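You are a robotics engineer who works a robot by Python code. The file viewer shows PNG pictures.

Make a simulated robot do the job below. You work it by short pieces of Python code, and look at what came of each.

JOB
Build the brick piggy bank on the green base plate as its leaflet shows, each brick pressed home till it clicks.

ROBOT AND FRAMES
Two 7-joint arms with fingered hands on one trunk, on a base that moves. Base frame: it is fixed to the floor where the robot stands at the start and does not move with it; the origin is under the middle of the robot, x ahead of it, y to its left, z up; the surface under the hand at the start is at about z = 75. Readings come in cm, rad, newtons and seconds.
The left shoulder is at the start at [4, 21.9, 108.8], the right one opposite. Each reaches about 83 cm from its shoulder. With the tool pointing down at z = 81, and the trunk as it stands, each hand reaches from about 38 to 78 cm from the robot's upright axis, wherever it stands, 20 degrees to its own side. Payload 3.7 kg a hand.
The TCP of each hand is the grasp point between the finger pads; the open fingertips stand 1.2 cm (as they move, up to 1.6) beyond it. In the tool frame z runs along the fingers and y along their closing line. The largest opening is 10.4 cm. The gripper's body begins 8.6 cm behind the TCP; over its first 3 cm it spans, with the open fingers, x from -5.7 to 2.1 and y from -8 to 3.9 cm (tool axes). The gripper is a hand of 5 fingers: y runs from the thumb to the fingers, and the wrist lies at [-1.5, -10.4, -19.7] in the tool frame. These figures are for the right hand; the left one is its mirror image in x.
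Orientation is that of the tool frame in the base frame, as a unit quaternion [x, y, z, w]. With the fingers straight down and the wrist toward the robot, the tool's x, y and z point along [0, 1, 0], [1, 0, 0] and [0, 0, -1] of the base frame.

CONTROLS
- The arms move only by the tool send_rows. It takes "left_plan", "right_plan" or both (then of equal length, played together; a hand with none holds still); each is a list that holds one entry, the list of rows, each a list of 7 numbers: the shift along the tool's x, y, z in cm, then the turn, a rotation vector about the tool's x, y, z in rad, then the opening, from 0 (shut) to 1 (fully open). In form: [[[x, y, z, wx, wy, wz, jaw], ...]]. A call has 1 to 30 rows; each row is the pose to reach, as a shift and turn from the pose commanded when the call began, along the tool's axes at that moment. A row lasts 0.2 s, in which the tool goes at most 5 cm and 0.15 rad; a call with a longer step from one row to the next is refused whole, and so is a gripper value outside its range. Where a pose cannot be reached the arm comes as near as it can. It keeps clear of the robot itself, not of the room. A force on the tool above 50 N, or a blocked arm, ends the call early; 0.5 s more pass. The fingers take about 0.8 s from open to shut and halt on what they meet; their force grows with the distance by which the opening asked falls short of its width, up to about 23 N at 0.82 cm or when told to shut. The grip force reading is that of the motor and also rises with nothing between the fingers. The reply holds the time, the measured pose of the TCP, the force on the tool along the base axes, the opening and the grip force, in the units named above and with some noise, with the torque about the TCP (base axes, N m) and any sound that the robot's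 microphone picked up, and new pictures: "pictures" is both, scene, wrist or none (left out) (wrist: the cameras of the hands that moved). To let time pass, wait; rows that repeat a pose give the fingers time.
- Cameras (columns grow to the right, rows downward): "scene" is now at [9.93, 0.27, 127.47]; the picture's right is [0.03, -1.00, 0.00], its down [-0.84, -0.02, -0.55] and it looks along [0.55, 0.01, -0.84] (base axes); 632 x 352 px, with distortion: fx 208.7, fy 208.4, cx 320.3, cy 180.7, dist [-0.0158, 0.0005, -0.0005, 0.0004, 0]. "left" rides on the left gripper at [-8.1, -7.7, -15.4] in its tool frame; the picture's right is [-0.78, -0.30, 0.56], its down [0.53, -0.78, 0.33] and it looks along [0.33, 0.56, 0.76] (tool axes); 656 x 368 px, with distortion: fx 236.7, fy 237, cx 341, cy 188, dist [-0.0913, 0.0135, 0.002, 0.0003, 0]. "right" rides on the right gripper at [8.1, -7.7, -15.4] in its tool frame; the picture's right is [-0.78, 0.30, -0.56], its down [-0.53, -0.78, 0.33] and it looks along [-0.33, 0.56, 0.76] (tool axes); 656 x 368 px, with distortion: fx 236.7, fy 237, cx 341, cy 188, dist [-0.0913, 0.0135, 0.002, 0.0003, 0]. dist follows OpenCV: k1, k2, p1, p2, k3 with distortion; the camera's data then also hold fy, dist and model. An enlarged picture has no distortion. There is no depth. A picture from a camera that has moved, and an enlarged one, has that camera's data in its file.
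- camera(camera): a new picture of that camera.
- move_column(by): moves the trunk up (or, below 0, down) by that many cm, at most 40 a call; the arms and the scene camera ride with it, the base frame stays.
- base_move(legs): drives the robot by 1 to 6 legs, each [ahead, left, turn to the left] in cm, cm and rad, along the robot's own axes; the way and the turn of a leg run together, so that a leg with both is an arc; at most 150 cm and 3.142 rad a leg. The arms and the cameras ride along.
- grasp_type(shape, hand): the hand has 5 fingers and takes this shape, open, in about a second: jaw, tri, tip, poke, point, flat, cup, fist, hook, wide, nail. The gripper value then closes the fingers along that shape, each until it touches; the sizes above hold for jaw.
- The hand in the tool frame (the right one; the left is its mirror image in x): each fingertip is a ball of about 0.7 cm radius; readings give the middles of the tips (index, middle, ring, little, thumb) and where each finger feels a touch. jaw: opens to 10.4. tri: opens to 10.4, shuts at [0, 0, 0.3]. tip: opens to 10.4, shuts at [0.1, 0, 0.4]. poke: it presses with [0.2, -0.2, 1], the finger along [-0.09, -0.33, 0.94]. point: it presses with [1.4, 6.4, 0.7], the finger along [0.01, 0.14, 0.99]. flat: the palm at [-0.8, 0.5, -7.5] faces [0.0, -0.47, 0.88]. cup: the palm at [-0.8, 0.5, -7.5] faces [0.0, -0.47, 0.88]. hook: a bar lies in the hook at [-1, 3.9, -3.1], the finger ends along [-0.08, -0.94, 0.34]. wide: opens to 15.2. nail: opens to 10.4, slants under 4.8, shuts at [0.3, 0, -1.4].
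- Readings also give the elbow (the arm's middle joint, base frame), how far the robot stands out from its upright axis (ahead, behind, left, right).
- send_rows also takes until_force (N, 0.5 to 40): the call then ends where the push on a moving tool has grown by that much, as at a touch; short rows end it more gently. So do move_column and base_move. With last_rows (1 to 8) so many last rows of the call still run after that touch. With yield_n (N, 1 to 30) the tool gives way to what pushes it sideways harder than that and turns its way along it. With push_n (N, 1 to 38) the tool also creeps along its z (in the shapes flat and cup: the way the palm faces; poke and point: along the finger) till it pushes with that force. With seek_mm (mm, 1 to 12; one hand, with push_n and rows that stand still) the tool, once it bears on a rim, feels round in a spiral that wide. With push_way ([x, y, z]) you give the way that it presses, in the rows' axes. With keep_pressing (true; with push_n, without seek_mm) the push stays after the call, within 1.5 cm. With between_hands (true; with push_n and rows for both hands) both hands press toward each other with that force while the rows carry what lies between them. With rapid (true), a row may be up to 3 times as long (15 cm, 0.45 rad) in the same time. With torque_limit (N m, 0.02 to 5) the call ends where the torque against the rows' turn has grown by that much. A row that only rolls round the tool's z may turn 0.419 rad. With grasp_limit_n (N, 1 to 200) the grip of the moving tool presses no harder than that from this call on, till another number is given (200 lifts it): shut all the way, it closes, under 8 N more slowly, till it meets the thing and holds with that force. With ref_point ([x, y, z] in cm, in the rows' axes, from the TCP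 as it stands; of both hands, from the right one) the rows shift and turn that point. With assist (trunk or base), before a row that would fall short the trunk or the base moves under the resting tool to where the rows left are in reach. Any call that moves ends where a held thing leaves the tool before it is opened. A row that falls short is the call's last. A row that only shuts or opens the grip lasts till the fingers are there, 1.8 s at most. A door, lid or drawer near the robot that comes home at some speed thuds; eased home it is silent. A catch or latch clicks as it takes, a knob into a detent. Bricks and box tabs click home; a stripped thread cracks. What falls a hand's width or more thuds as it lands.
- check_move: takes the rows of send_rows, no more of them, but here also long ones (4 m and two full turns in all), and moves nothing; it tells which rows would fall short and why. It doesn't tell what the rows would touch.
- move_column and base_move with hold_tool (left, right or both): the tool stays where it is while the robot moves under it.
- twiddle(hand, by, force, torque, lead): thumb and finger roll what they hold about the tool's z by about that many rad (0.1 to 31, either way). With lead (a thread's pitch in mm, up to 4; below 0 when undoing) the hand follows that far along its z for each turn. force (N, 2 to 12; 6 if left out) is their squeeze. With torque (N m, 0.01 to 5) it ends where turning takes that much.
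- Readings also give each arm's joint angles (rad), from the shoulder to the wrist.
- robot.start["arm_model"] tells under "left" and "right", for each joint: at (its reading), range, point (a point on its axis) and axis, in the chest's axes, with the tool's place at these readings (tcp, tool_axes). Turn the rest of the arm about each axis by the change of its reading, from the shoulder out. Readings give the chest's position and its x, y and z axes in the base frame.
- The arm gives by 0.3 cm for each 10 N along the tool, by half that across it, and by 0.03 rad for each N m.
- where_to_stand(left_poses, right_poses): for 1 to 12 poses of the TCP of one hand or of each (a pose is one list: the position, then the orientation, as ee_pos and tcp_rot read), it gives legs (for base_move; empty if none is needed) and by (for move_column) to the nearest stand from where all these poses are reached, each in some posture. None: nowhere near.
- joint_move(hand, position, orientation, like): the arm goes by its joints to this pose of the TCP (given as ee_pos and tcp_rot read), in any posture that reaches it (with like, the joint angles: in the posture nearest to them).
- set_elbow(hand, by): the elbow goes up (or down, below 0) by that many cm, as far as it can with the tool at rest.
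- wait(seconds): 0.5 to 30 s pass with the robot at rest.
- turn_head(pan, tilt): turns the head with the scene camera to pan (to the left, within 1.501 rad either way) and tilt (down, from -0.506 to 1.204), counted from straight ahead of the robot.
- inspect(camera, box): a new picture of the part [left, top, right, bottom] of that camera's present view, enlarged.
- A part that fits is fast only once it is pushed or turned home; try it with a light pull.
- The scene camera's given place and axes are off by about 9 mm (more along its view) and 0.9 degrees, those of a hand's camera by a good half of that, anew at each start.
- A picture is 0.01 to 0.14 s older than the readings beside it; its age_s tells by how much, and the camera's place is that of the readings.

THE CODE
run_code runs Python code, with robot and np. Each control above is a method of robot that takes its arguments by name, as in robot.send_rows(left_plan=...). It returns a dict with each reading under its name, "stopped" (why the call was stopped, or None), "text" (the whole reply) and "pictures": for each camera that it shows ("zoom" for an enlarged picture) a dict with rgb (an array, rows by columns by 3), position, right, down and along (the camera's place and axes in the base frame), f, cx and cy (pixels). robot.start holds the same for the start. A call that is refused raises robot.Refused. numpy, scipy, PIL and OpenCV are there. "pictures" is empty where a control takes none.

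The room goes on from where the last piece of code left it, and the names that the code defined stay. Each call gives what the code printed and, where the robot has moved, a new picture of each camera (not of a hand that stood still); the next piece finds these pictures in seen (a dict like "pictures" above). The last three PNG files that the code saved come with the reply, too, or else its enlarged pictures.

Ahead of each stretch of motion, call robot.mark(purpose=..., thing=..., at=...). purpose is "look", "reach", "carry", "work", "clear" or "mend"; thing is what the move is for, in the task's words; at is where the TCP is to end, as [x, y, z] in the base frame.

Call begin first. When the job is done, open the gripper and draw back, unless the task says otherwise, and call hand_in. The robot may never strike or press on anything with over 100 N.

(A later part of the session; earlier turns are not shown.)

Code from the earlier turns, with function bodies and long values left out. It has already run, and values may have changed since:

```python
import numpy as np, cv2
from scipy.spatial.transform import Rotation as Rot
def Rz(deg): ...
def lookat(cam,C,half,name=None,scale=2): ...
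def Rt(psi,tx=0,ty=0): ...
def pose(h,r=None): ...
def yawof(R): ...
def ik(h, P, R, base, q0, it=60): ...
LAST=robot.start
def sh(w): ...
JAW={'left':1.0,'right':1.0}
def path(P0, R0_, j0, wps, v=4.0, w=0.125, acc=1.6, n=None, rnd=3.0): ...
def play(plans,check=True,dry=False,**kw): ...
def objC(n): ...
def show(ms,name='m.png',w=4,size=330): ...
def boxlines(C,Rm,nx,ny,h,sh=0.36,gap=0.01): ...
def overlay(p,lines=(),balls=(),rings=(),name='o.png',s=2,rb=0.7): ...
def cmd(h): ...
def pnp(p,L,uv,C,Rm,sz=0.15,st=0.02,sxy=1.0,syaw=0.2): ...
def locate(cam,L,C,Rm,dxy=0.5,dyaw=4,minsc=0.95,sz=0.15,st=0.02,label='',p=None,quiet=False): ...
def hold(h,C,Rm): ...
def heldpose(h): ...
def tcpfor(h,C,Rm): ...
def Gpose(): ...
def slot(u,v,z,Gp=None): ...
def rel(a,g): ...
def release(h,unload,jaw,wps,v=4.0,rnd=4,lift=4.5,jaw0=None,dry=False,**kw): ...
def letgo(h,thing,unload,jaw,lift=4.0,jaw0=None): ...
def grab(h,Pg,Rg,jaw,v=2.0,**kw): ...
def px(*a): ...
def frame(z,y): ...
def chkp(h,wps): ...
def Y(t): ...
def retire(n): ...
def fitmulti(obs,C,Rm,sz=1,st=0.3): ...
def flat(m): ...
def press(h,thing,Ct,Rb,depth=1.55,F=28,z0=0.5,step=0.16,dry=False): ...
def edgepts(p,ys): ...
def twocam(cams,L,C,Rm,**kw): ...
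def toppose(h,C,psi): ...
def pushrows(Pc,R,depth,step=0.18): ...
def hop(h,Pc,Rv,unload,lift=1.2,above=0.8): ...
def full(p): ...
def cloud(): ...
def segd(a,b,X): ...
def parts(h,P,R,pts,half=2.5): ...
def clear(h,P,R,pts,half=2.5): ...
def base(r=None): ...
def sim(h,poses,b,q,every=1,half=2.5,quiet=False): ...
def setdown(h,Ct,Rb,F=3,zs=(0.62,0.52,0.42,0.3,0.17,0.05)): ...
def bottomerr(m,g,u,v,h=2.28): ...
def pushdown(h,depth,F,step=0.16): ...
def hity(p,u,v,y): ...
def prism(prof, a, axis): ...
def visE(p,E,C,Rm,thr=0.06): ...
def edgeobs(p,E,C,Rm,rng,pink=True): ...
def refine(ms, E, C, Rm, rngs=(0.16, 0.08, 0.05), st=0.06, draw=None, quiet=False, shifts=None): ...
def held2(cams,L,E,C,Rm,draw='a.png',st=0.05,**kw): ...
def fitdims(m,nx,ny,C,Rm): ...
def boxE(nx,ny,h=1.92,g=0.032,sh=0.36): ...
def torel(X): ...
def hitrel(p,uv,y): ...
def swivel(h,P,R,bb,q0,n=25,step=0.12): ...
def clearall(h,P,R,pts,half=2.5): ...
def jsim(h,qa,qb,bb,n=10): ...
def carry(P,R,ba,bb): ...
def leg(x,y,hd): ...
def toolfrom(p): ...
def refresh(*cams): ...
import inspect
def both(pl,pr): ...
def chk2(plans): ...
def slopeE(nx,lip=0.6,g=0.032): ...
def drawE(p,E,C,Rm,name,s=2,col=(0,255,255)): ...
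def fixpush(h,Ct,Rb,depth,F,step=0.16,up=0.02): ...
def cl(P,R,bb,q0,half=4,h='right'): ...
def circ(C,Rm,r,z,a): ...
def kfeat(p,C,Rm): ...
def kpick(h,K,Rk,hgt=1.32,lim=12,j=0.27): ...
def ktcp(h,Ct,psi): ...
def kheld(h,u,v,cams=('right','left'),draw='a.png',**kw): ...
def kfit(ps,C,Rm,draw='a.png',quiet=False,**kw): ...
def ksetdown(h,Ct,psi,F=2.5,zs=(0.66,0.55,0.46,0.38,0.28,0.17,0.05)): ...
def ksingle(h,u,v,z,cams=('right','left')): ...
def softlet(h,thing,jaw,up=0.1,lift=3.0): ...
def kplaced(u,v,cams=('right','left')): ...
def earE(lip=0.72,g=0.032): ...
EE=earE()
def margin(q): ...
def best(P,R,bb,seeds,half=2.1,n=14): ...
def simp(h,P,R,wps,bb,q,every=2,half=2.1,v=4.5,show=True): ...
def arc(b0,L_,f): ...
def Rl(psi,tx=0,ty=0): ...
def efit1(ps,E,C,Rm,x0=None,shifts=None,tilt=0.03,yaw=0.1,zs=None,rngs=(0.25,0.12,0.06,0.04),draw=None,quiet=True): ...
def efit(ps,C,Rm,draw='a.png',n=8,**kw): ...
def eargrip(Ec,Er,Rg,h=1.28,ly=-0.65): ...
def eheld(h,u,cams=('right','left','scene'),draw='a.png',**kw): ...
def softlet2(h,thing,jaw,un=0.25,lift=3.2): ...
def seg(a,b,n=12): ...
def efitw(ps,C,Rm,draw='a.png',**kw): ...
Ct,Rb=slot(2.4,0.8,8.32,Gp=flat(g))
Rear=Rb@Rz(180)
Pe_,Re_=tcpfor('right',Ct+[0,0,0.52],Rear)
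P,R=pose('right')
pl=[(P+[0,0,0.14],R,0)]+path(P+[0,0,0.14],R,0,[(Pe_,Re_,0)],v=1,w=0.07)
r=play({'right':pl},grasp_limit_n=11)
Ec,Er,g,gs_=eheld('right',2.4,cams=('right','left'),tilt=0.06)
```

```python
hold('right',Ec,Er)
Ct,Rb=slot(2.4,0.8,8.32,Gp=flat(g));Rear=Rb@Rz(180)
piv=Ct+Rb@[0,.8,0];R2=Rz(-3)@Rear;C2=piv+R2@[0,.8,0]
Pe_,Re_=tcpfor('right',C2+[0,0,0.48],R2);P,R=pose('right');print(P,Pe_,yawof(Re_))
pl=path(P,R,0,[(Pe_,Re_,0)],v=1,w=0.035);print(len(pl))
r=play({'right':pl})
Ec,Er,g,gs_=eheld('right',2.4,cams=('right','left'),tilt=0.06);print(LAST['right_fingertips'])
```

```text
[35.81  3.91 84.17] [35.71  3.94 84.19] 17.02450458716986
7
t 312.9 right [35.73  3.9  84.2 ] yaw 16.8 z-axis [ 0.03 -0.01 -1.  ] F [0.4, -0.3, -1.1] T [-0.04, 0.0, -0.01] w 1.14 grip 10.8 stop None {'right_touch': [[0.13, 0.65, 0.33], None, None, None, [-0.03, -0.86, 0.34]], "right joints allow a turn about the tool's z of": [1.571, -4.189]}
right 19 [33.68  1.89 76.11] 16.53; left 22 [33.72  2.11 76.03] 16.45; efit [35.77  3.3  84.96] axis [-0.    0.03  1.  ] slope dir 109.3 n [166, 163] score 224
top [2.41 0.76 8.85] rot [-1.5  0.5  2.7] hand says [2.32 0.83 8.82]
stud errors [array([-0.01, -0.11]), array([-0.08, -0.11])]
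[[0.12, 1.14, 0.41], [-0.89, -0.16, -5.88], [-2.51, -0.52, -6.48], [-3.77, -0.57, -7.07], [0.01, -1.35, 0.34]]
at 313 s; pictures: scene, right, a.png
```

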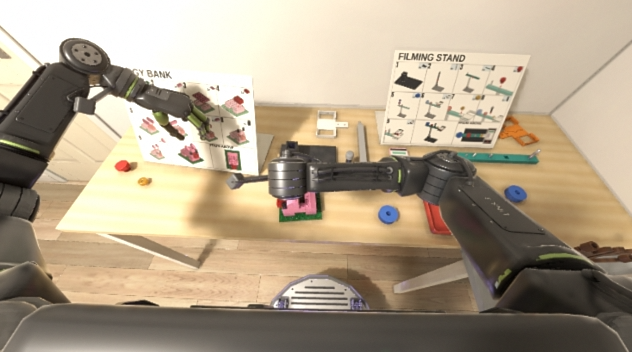

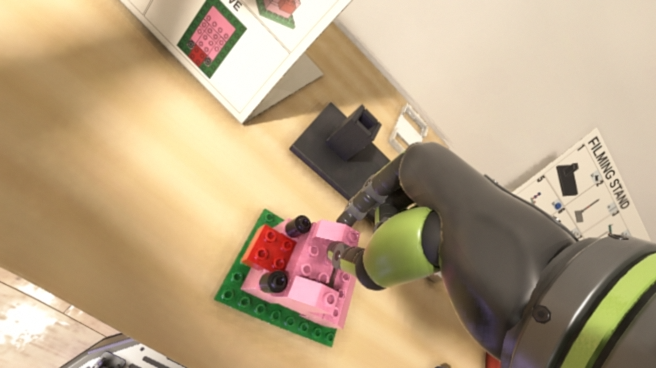

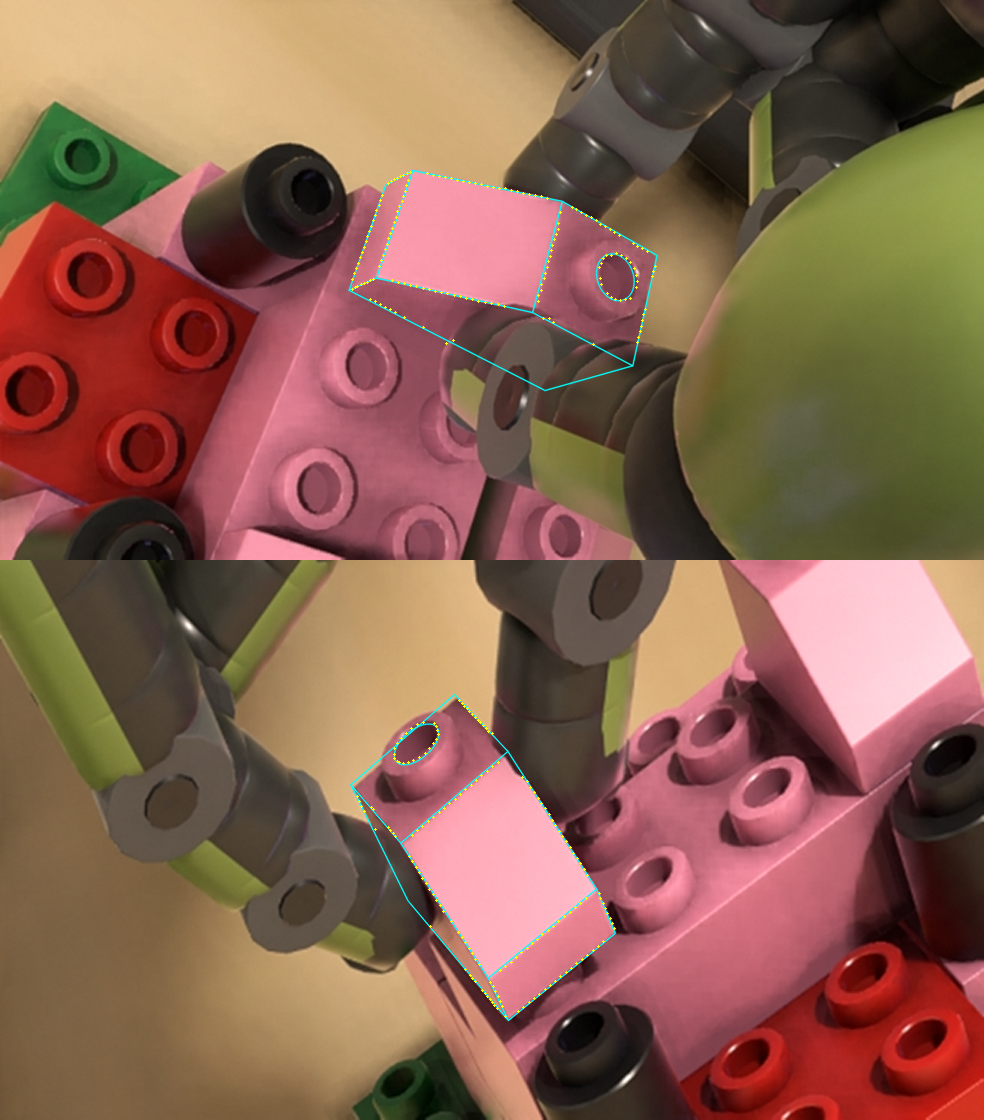

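```python
P,R=pose('right');Rb=Gpose()[1];d=Rb@np.array([0.04,0.085,0]);R2=Rz(-1.2)@R
r=play({'right':[(P+d-[0,0,z],R2,0) for z in (0.05,0.16,0.26,0.31)]},until_force=8)
print([l for l in r['text'].split('\n') if 'heard' in l])
Ec,Er,g,gs_=eheld('right',2.4,cams=('right','left'),tilt=0.06);print(LAST['right_fingertips'])
```

```text
t 314.7 right [35.76  3.95 84.05] yaw 16.1 z-axis [ 0.03 -0.01 -1.  ] F [0.6, 0.3, 2.7] T [0.0, -0.05, -0.05] w 1.2 grip 11.3 stop None {'right_touch': [[0.09, 0.67, 0.34], None, None, None, [0.02, -0.95, 0.2]], "right joints allow a turn about the tool's z of": [1.571, -4.189]}
[]
right 18 [33.71  1.95 76.08] 16.60; left 22 [33.71  2.12 76.02] 16.60; efit [35.84  3.39 84.69] axis [0.01 0.01 1.  ] slope dir 107.3 n [167, 142] score 222
top [2.45 0.79 8.61] rot [-0.5  0.7  0.7] hand says [2.36 0.88 8.55]
stud errors [array([ 0.02, -0.03]), array([ 0.01, -0.03])]
[[0.12, 1.14, 0.41], [-0.89, -0.16, -5.88], [-2.51, -0.52, -6.48], [-3.77, -0.57, -7.07], [-0.06, -1.41, 0.16]]
at 315 s; pictures: scene, a.png
```

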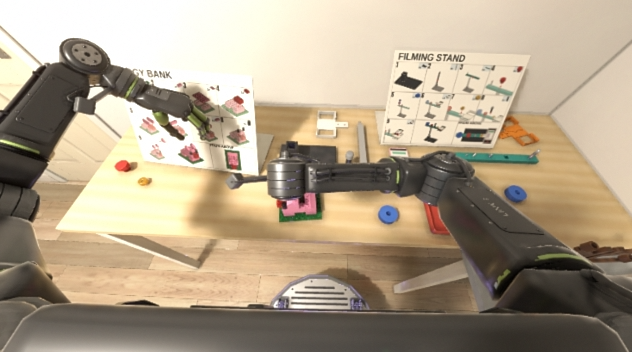

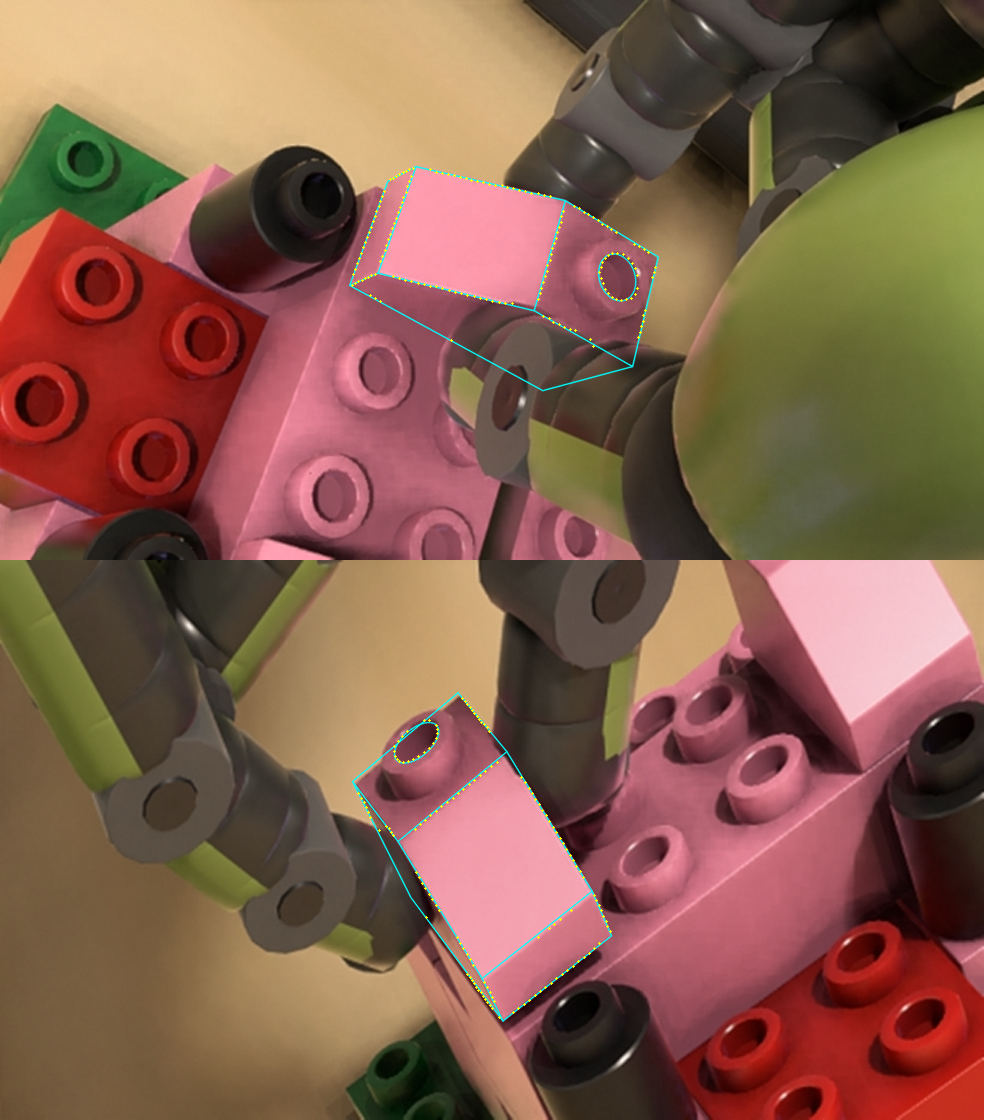

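```python
P,R=pose('right');Rb=Gpose()[1]
robot.mark(purpose='work',thing='second pink 1x2 slope brick (ear)',at=[float(v) for v in P-[0,0,0.33]])
r=play({'right':[(P+Rb@[-0.08*z,0,-z],R,0) for z in (0.13,0.27,0.41,0.54,0.64,0.71)]},until_force=14)
print([l for l in r['text'].split('\n') if 'heard' in l])
Ec,Er,g,gs_=eheld('right',2.4,cams=('right','left'),tilt=0.06)
```

```text
t 316.0 right [35.6   3.87 83.67] yaw 16.1 z-axis [ 0.03 -0.01 -1.  ] F [0.7, -0.3, 8.7] T [-0.01, -0.03, 0.0] w 1.26 grip 10.6 stop None {'right_touch': [[0.17, 0.72, 0.39], None, None, None, [0.02, -0.9, 0.24]], "right joints allow a turn about the tool's z of": [1.571, -4.189], 'heard': 'click'}
['heard: click']
right 17 [33.68  2.02 76.05] 16.56; left 22 [33.7   2.12 76.02] 16.59; efit [35.79  3.47 84.34] axis [0.01 0.   1.  ] slope dir 107.0 n [177, 141] score 227
top [2.43 0.8  8.29] rot [-0.   0.7  0.5] hand says [2.33 0.88 8.16]
stud errors [array([ 0., -0.]), array([-0.01, -0.  ])]
at 316 s; pictures: scene, right, a.png
```

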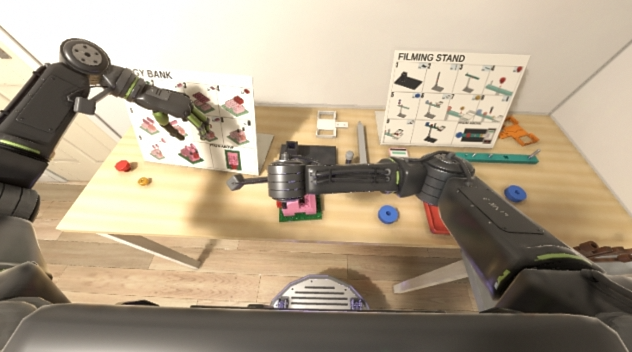

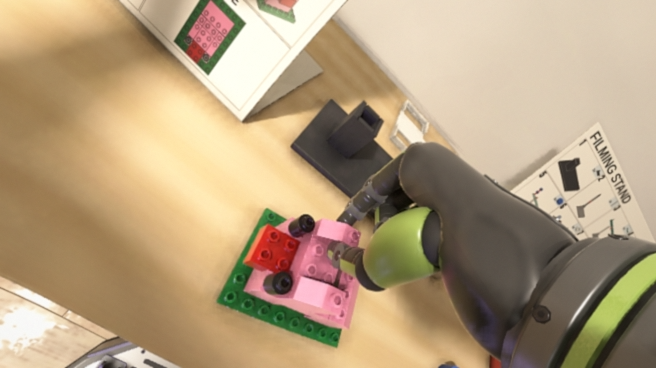

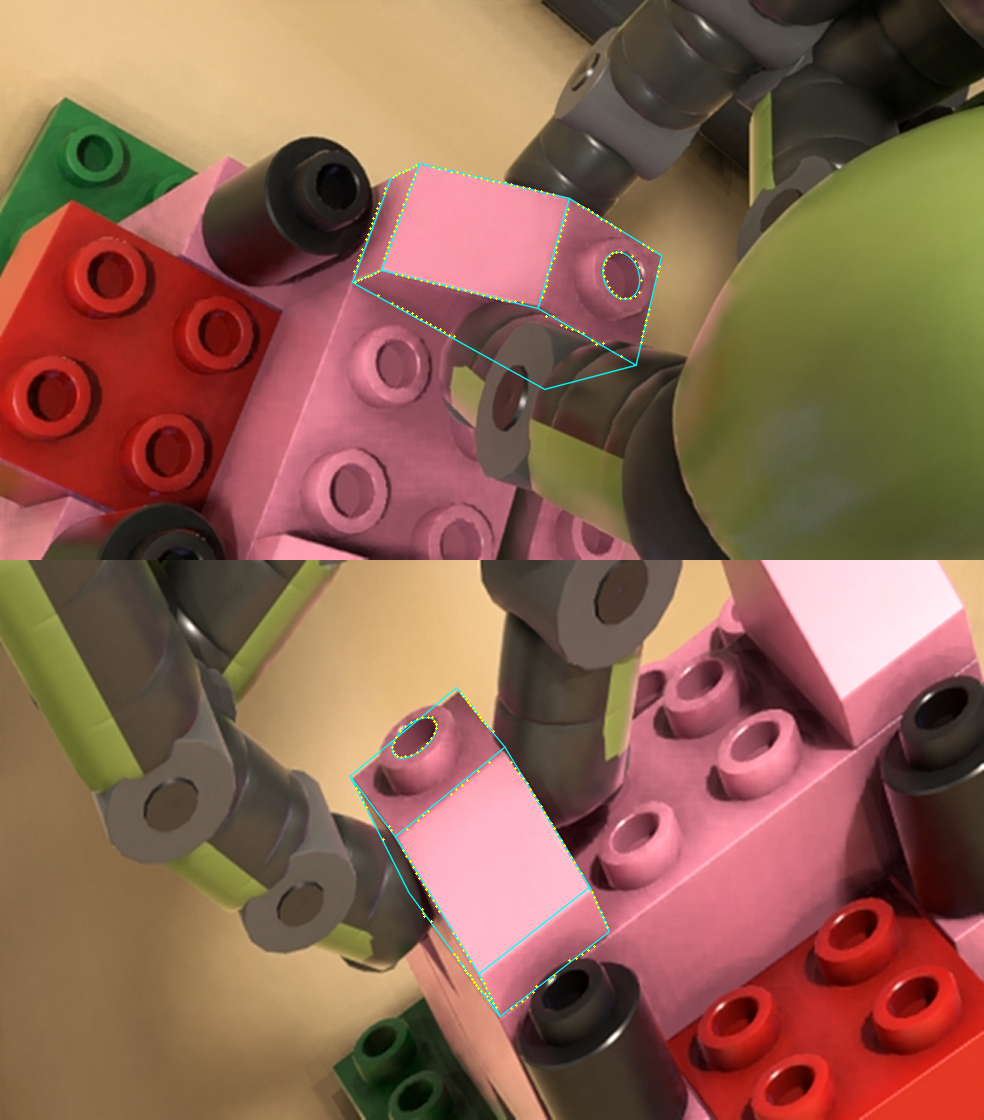

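```python
r=softlet2('right','second pink 1x2 slope brick (ear)',0.23,un=0.2,lift=3.6)
refresh('right','left')
z=lookat('left',slot(0,1.5,6)[0],4.5,'a.png');z=lookat('right',slot(0,1.5,6)[0],4.5,'b.png')
```

```text
t 318.5 right [35.62  3.86 87.09] yaw 16.0 z-axis [ 0.02 -0.02 -1.  ] F [0.0, 0.1, -0.8] T [0.03, 0.01, 0.0] w 2.46 grip 0.0 stop None {"right joints allow a turn about the tool's z of": [1.571, -4.189]}
heard: []
at 318 s; pictures: scene, right, a.png, b.png
```

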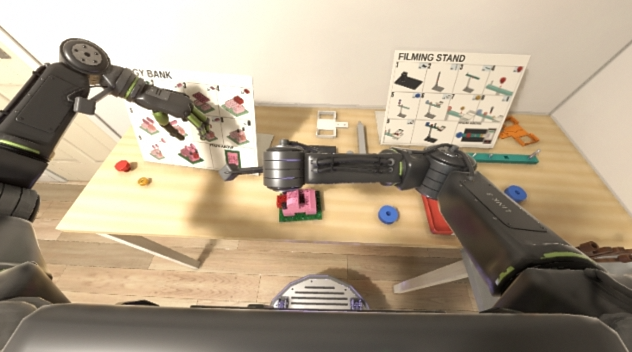

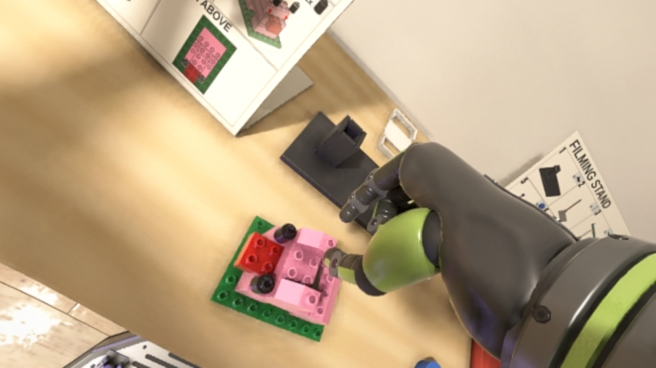

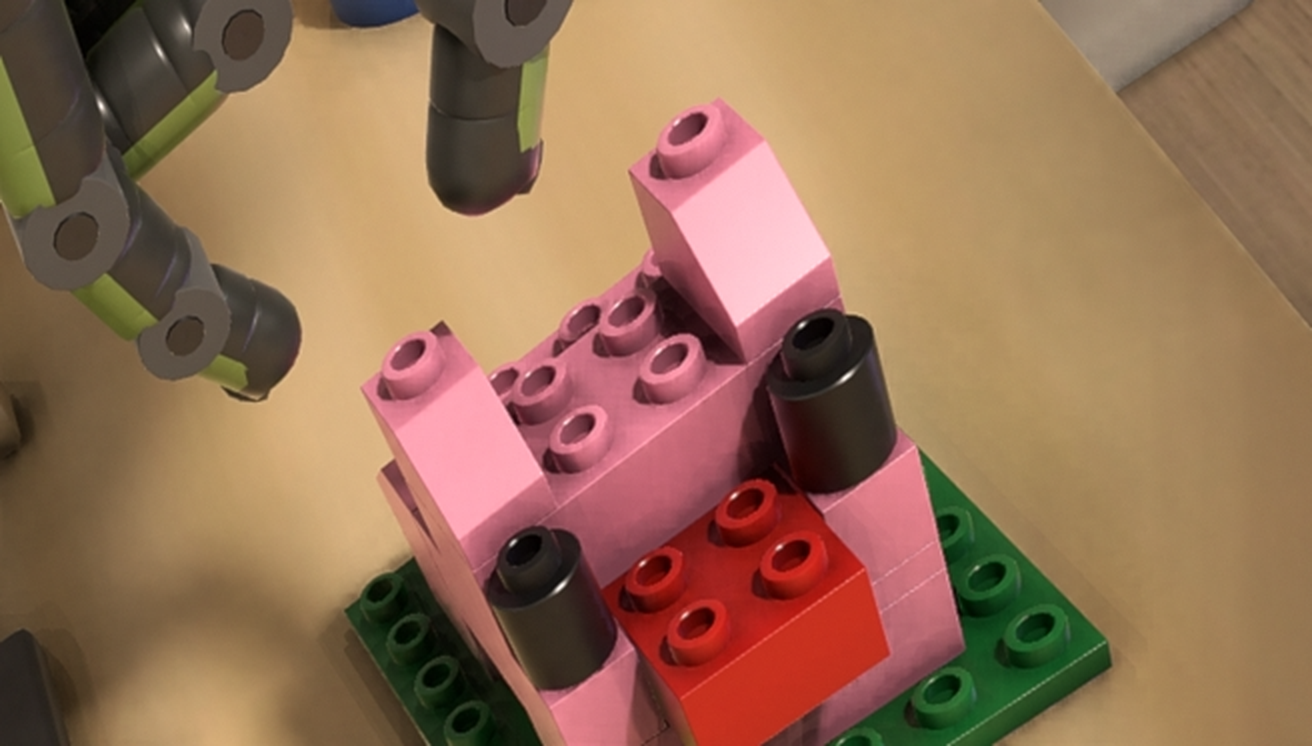

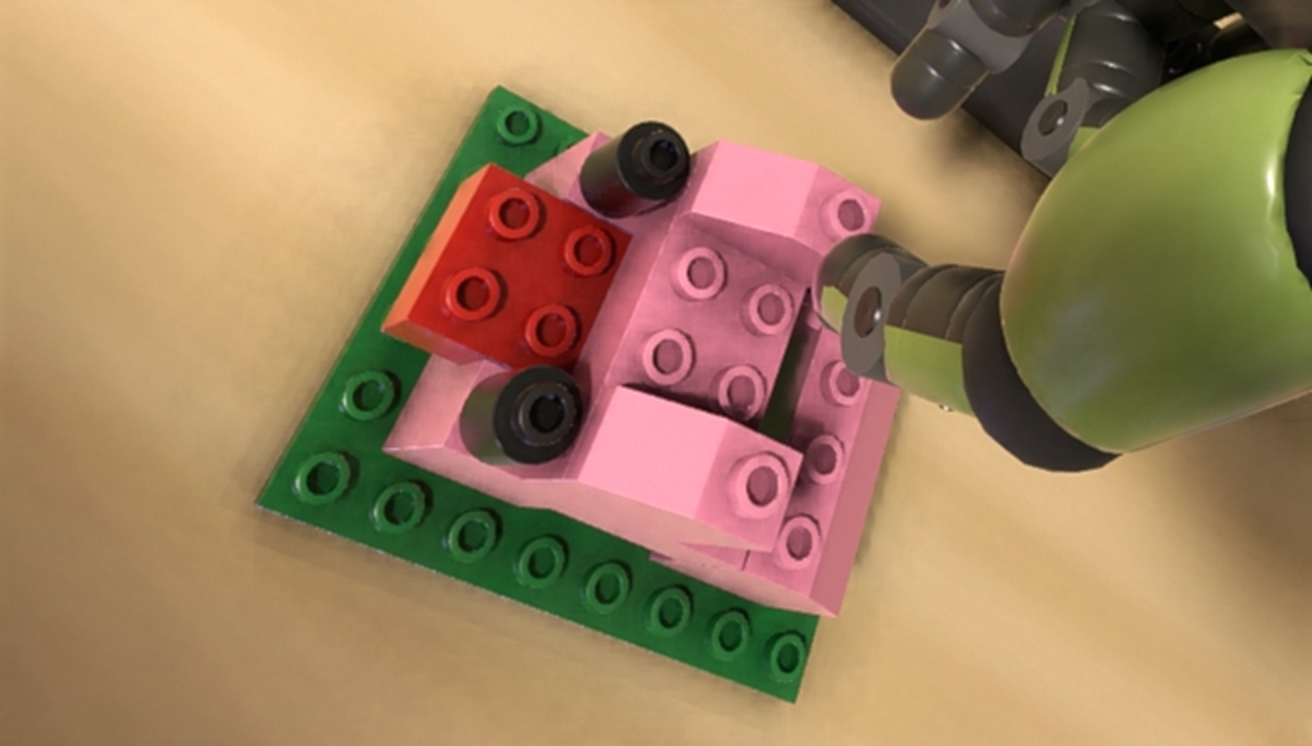

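```python
PR,RR=pose('right');PL,RL=pose('left')
RP=(np.array([44,-22,95.]),Rt(62));LP=(np.array([30,31,96.]),Rt(-52))
robot.mark(purpose='clear',thing='brick piggy bank',at=[float(v) for v in RP[0]])
pr=path(PR,RR,JAW['right'],[(PR+[1,-2,4.5],Rt(22),0.5),(*RP,1.0)],v=4.4,w=0.13)
pll=path(PL,RL,JAW['left'],[(*LP,1.0)],v=2.5)
plans=both(pll,pr);c_=chk2(plans);print(c_,len(pr),len(pll))
bb=base();q=np.array(LAST['right_joint angles']);worst=99
for a,b_,c in pr:
    q,e,pts=ik('right',a,b_,bb,q,100);worst=min(worst,min(clearall('right',a,b_,pts,1+5*c).values()))
print(worst)
if 'every row' in c_ and worst>3:
    r=play(plans);print([l for l in r['text'].split('\n') if 'heard' in l])
    refresh('scene','left','right')
    z=lookat('scene',Gpose()[0]+[0,0,4],6.3,'a.png');z=lookat('left',Gpose()[0]+[0,0,4],6.3,'b.png');z=lookat('right',Gpose()[0]+[0,0,4],6.3,'c.png')
```

```text
every row is in reach 9 6
6.6
t 320.7 left [29.94 30.84 95.96] yaw -52.2 z-axis [-0.01 -0.   -1.  ] F [0.5, 0.5, 0.0] T [0.0, -0.01, 0.01] w 9.76 grip 0.1 stop None {"left joints allow a turn about the tool's z of": [2.618, -2.094], "right joints allow a turn about the tool's z of": [2.618, -3.142]}
t 320.7 right [ 44.22 -22.05  95.06] yaw 62.0 z-axis [ 0.    0.01 -1.  ] F [-0.1, -0.1, -0.2] T [0.01, -0.03, 0.01] w 9.71 grip 0.1 stop None {"left joints allow a turn about the tool's z of": [2.618, -2.094], "right joints allow a turn about the tool's z of": [2.618, -3.142]}
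[]
at 322 s; pictures: scene, right, left, a.png, b.png, c.png
```

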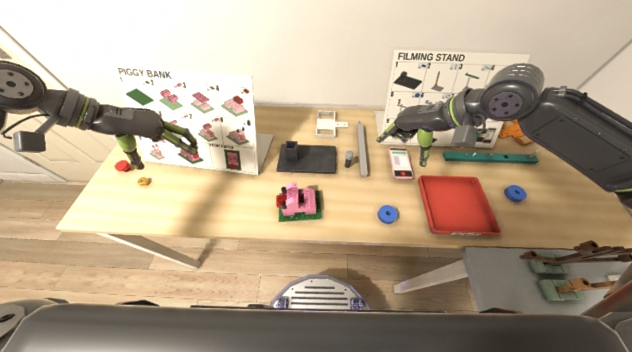

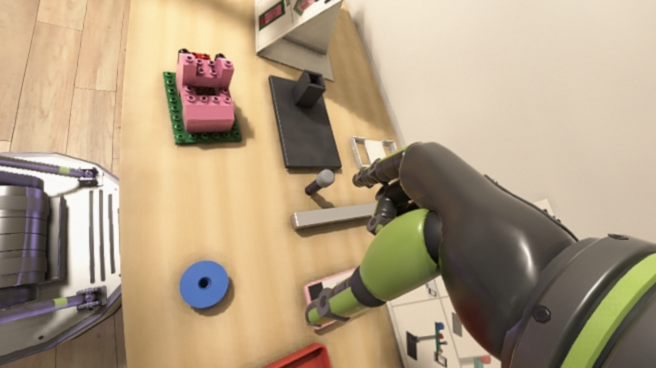

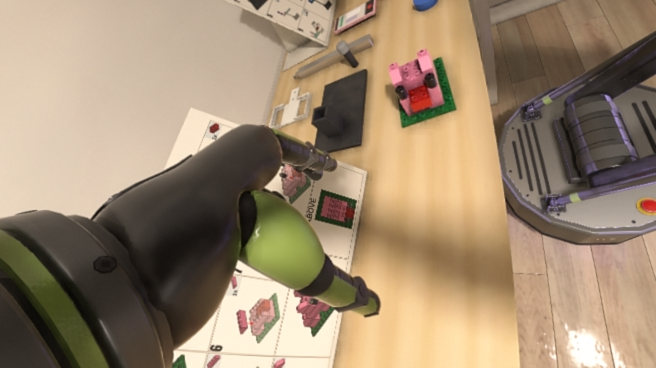

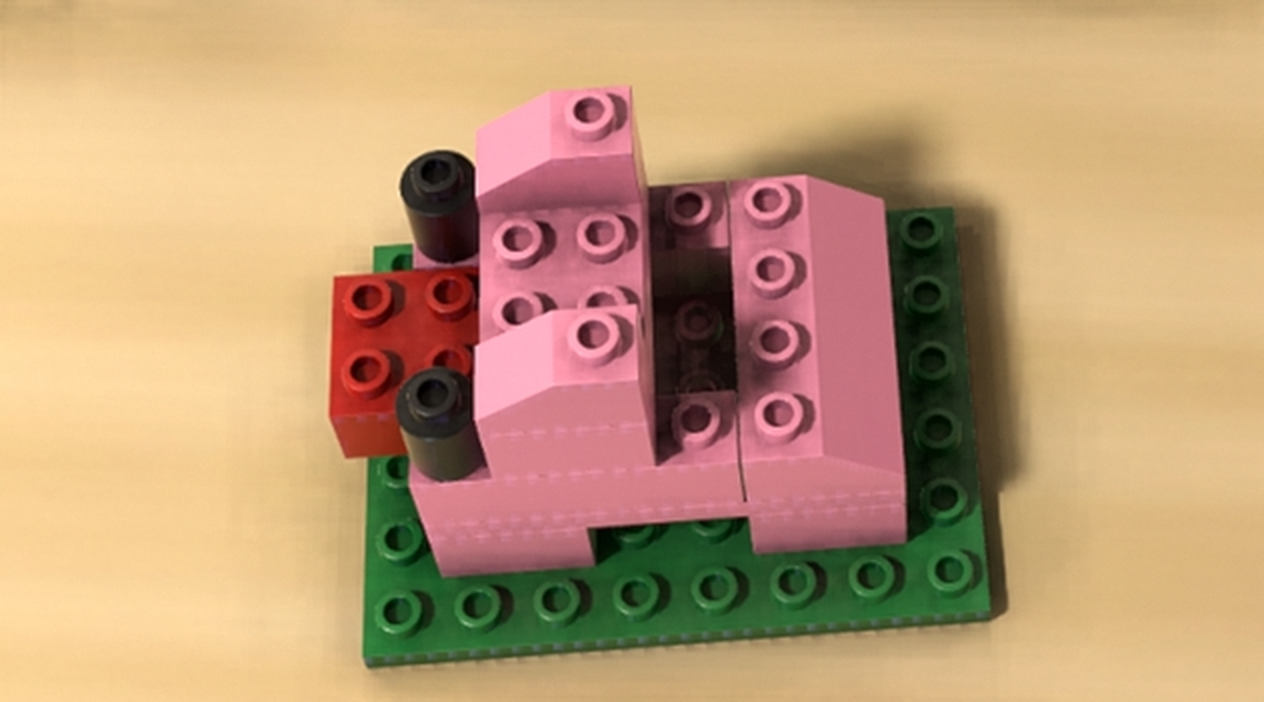

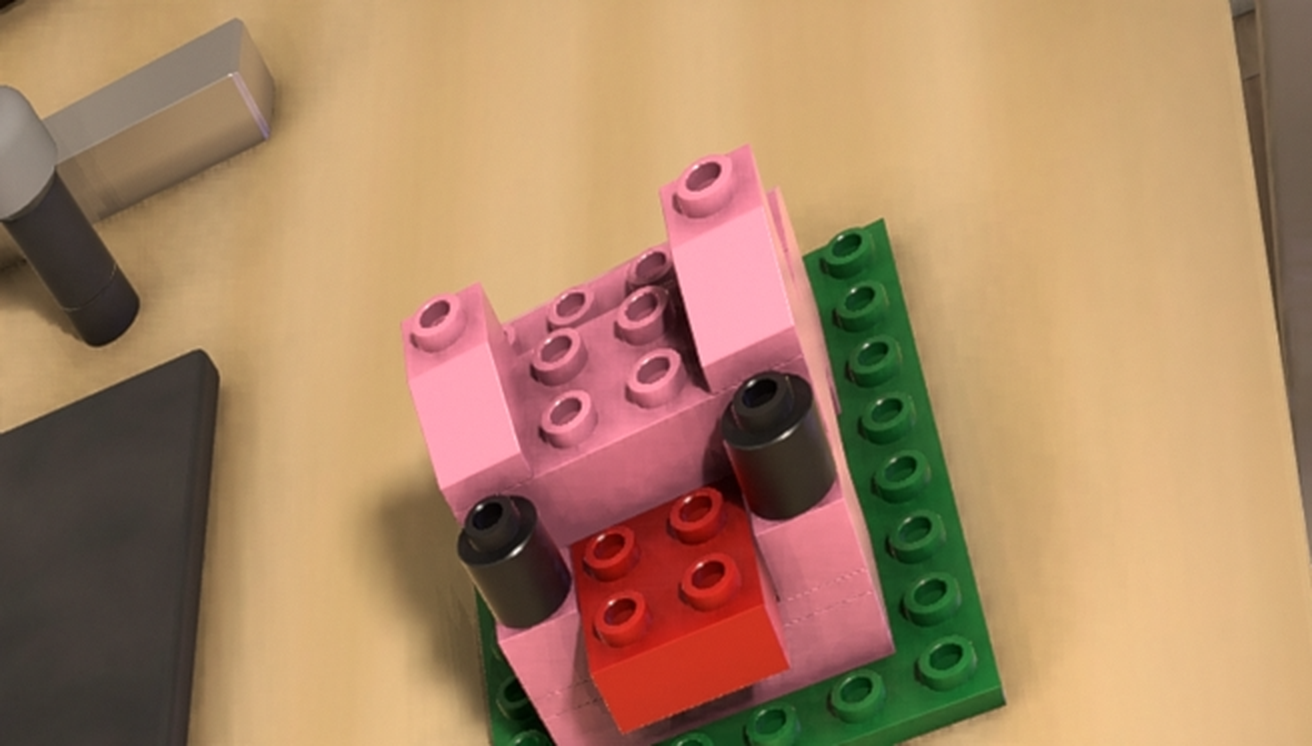

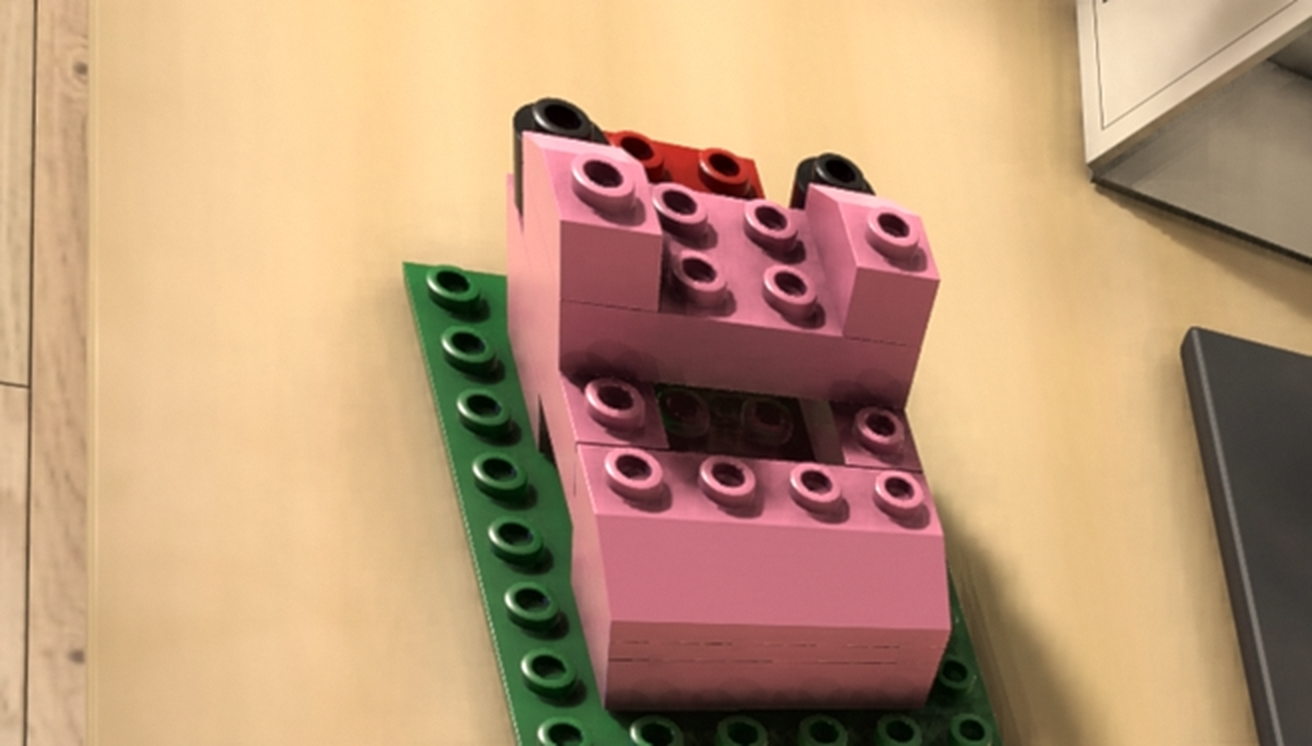

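Request:
hand_in()

```text
Handed in.
```

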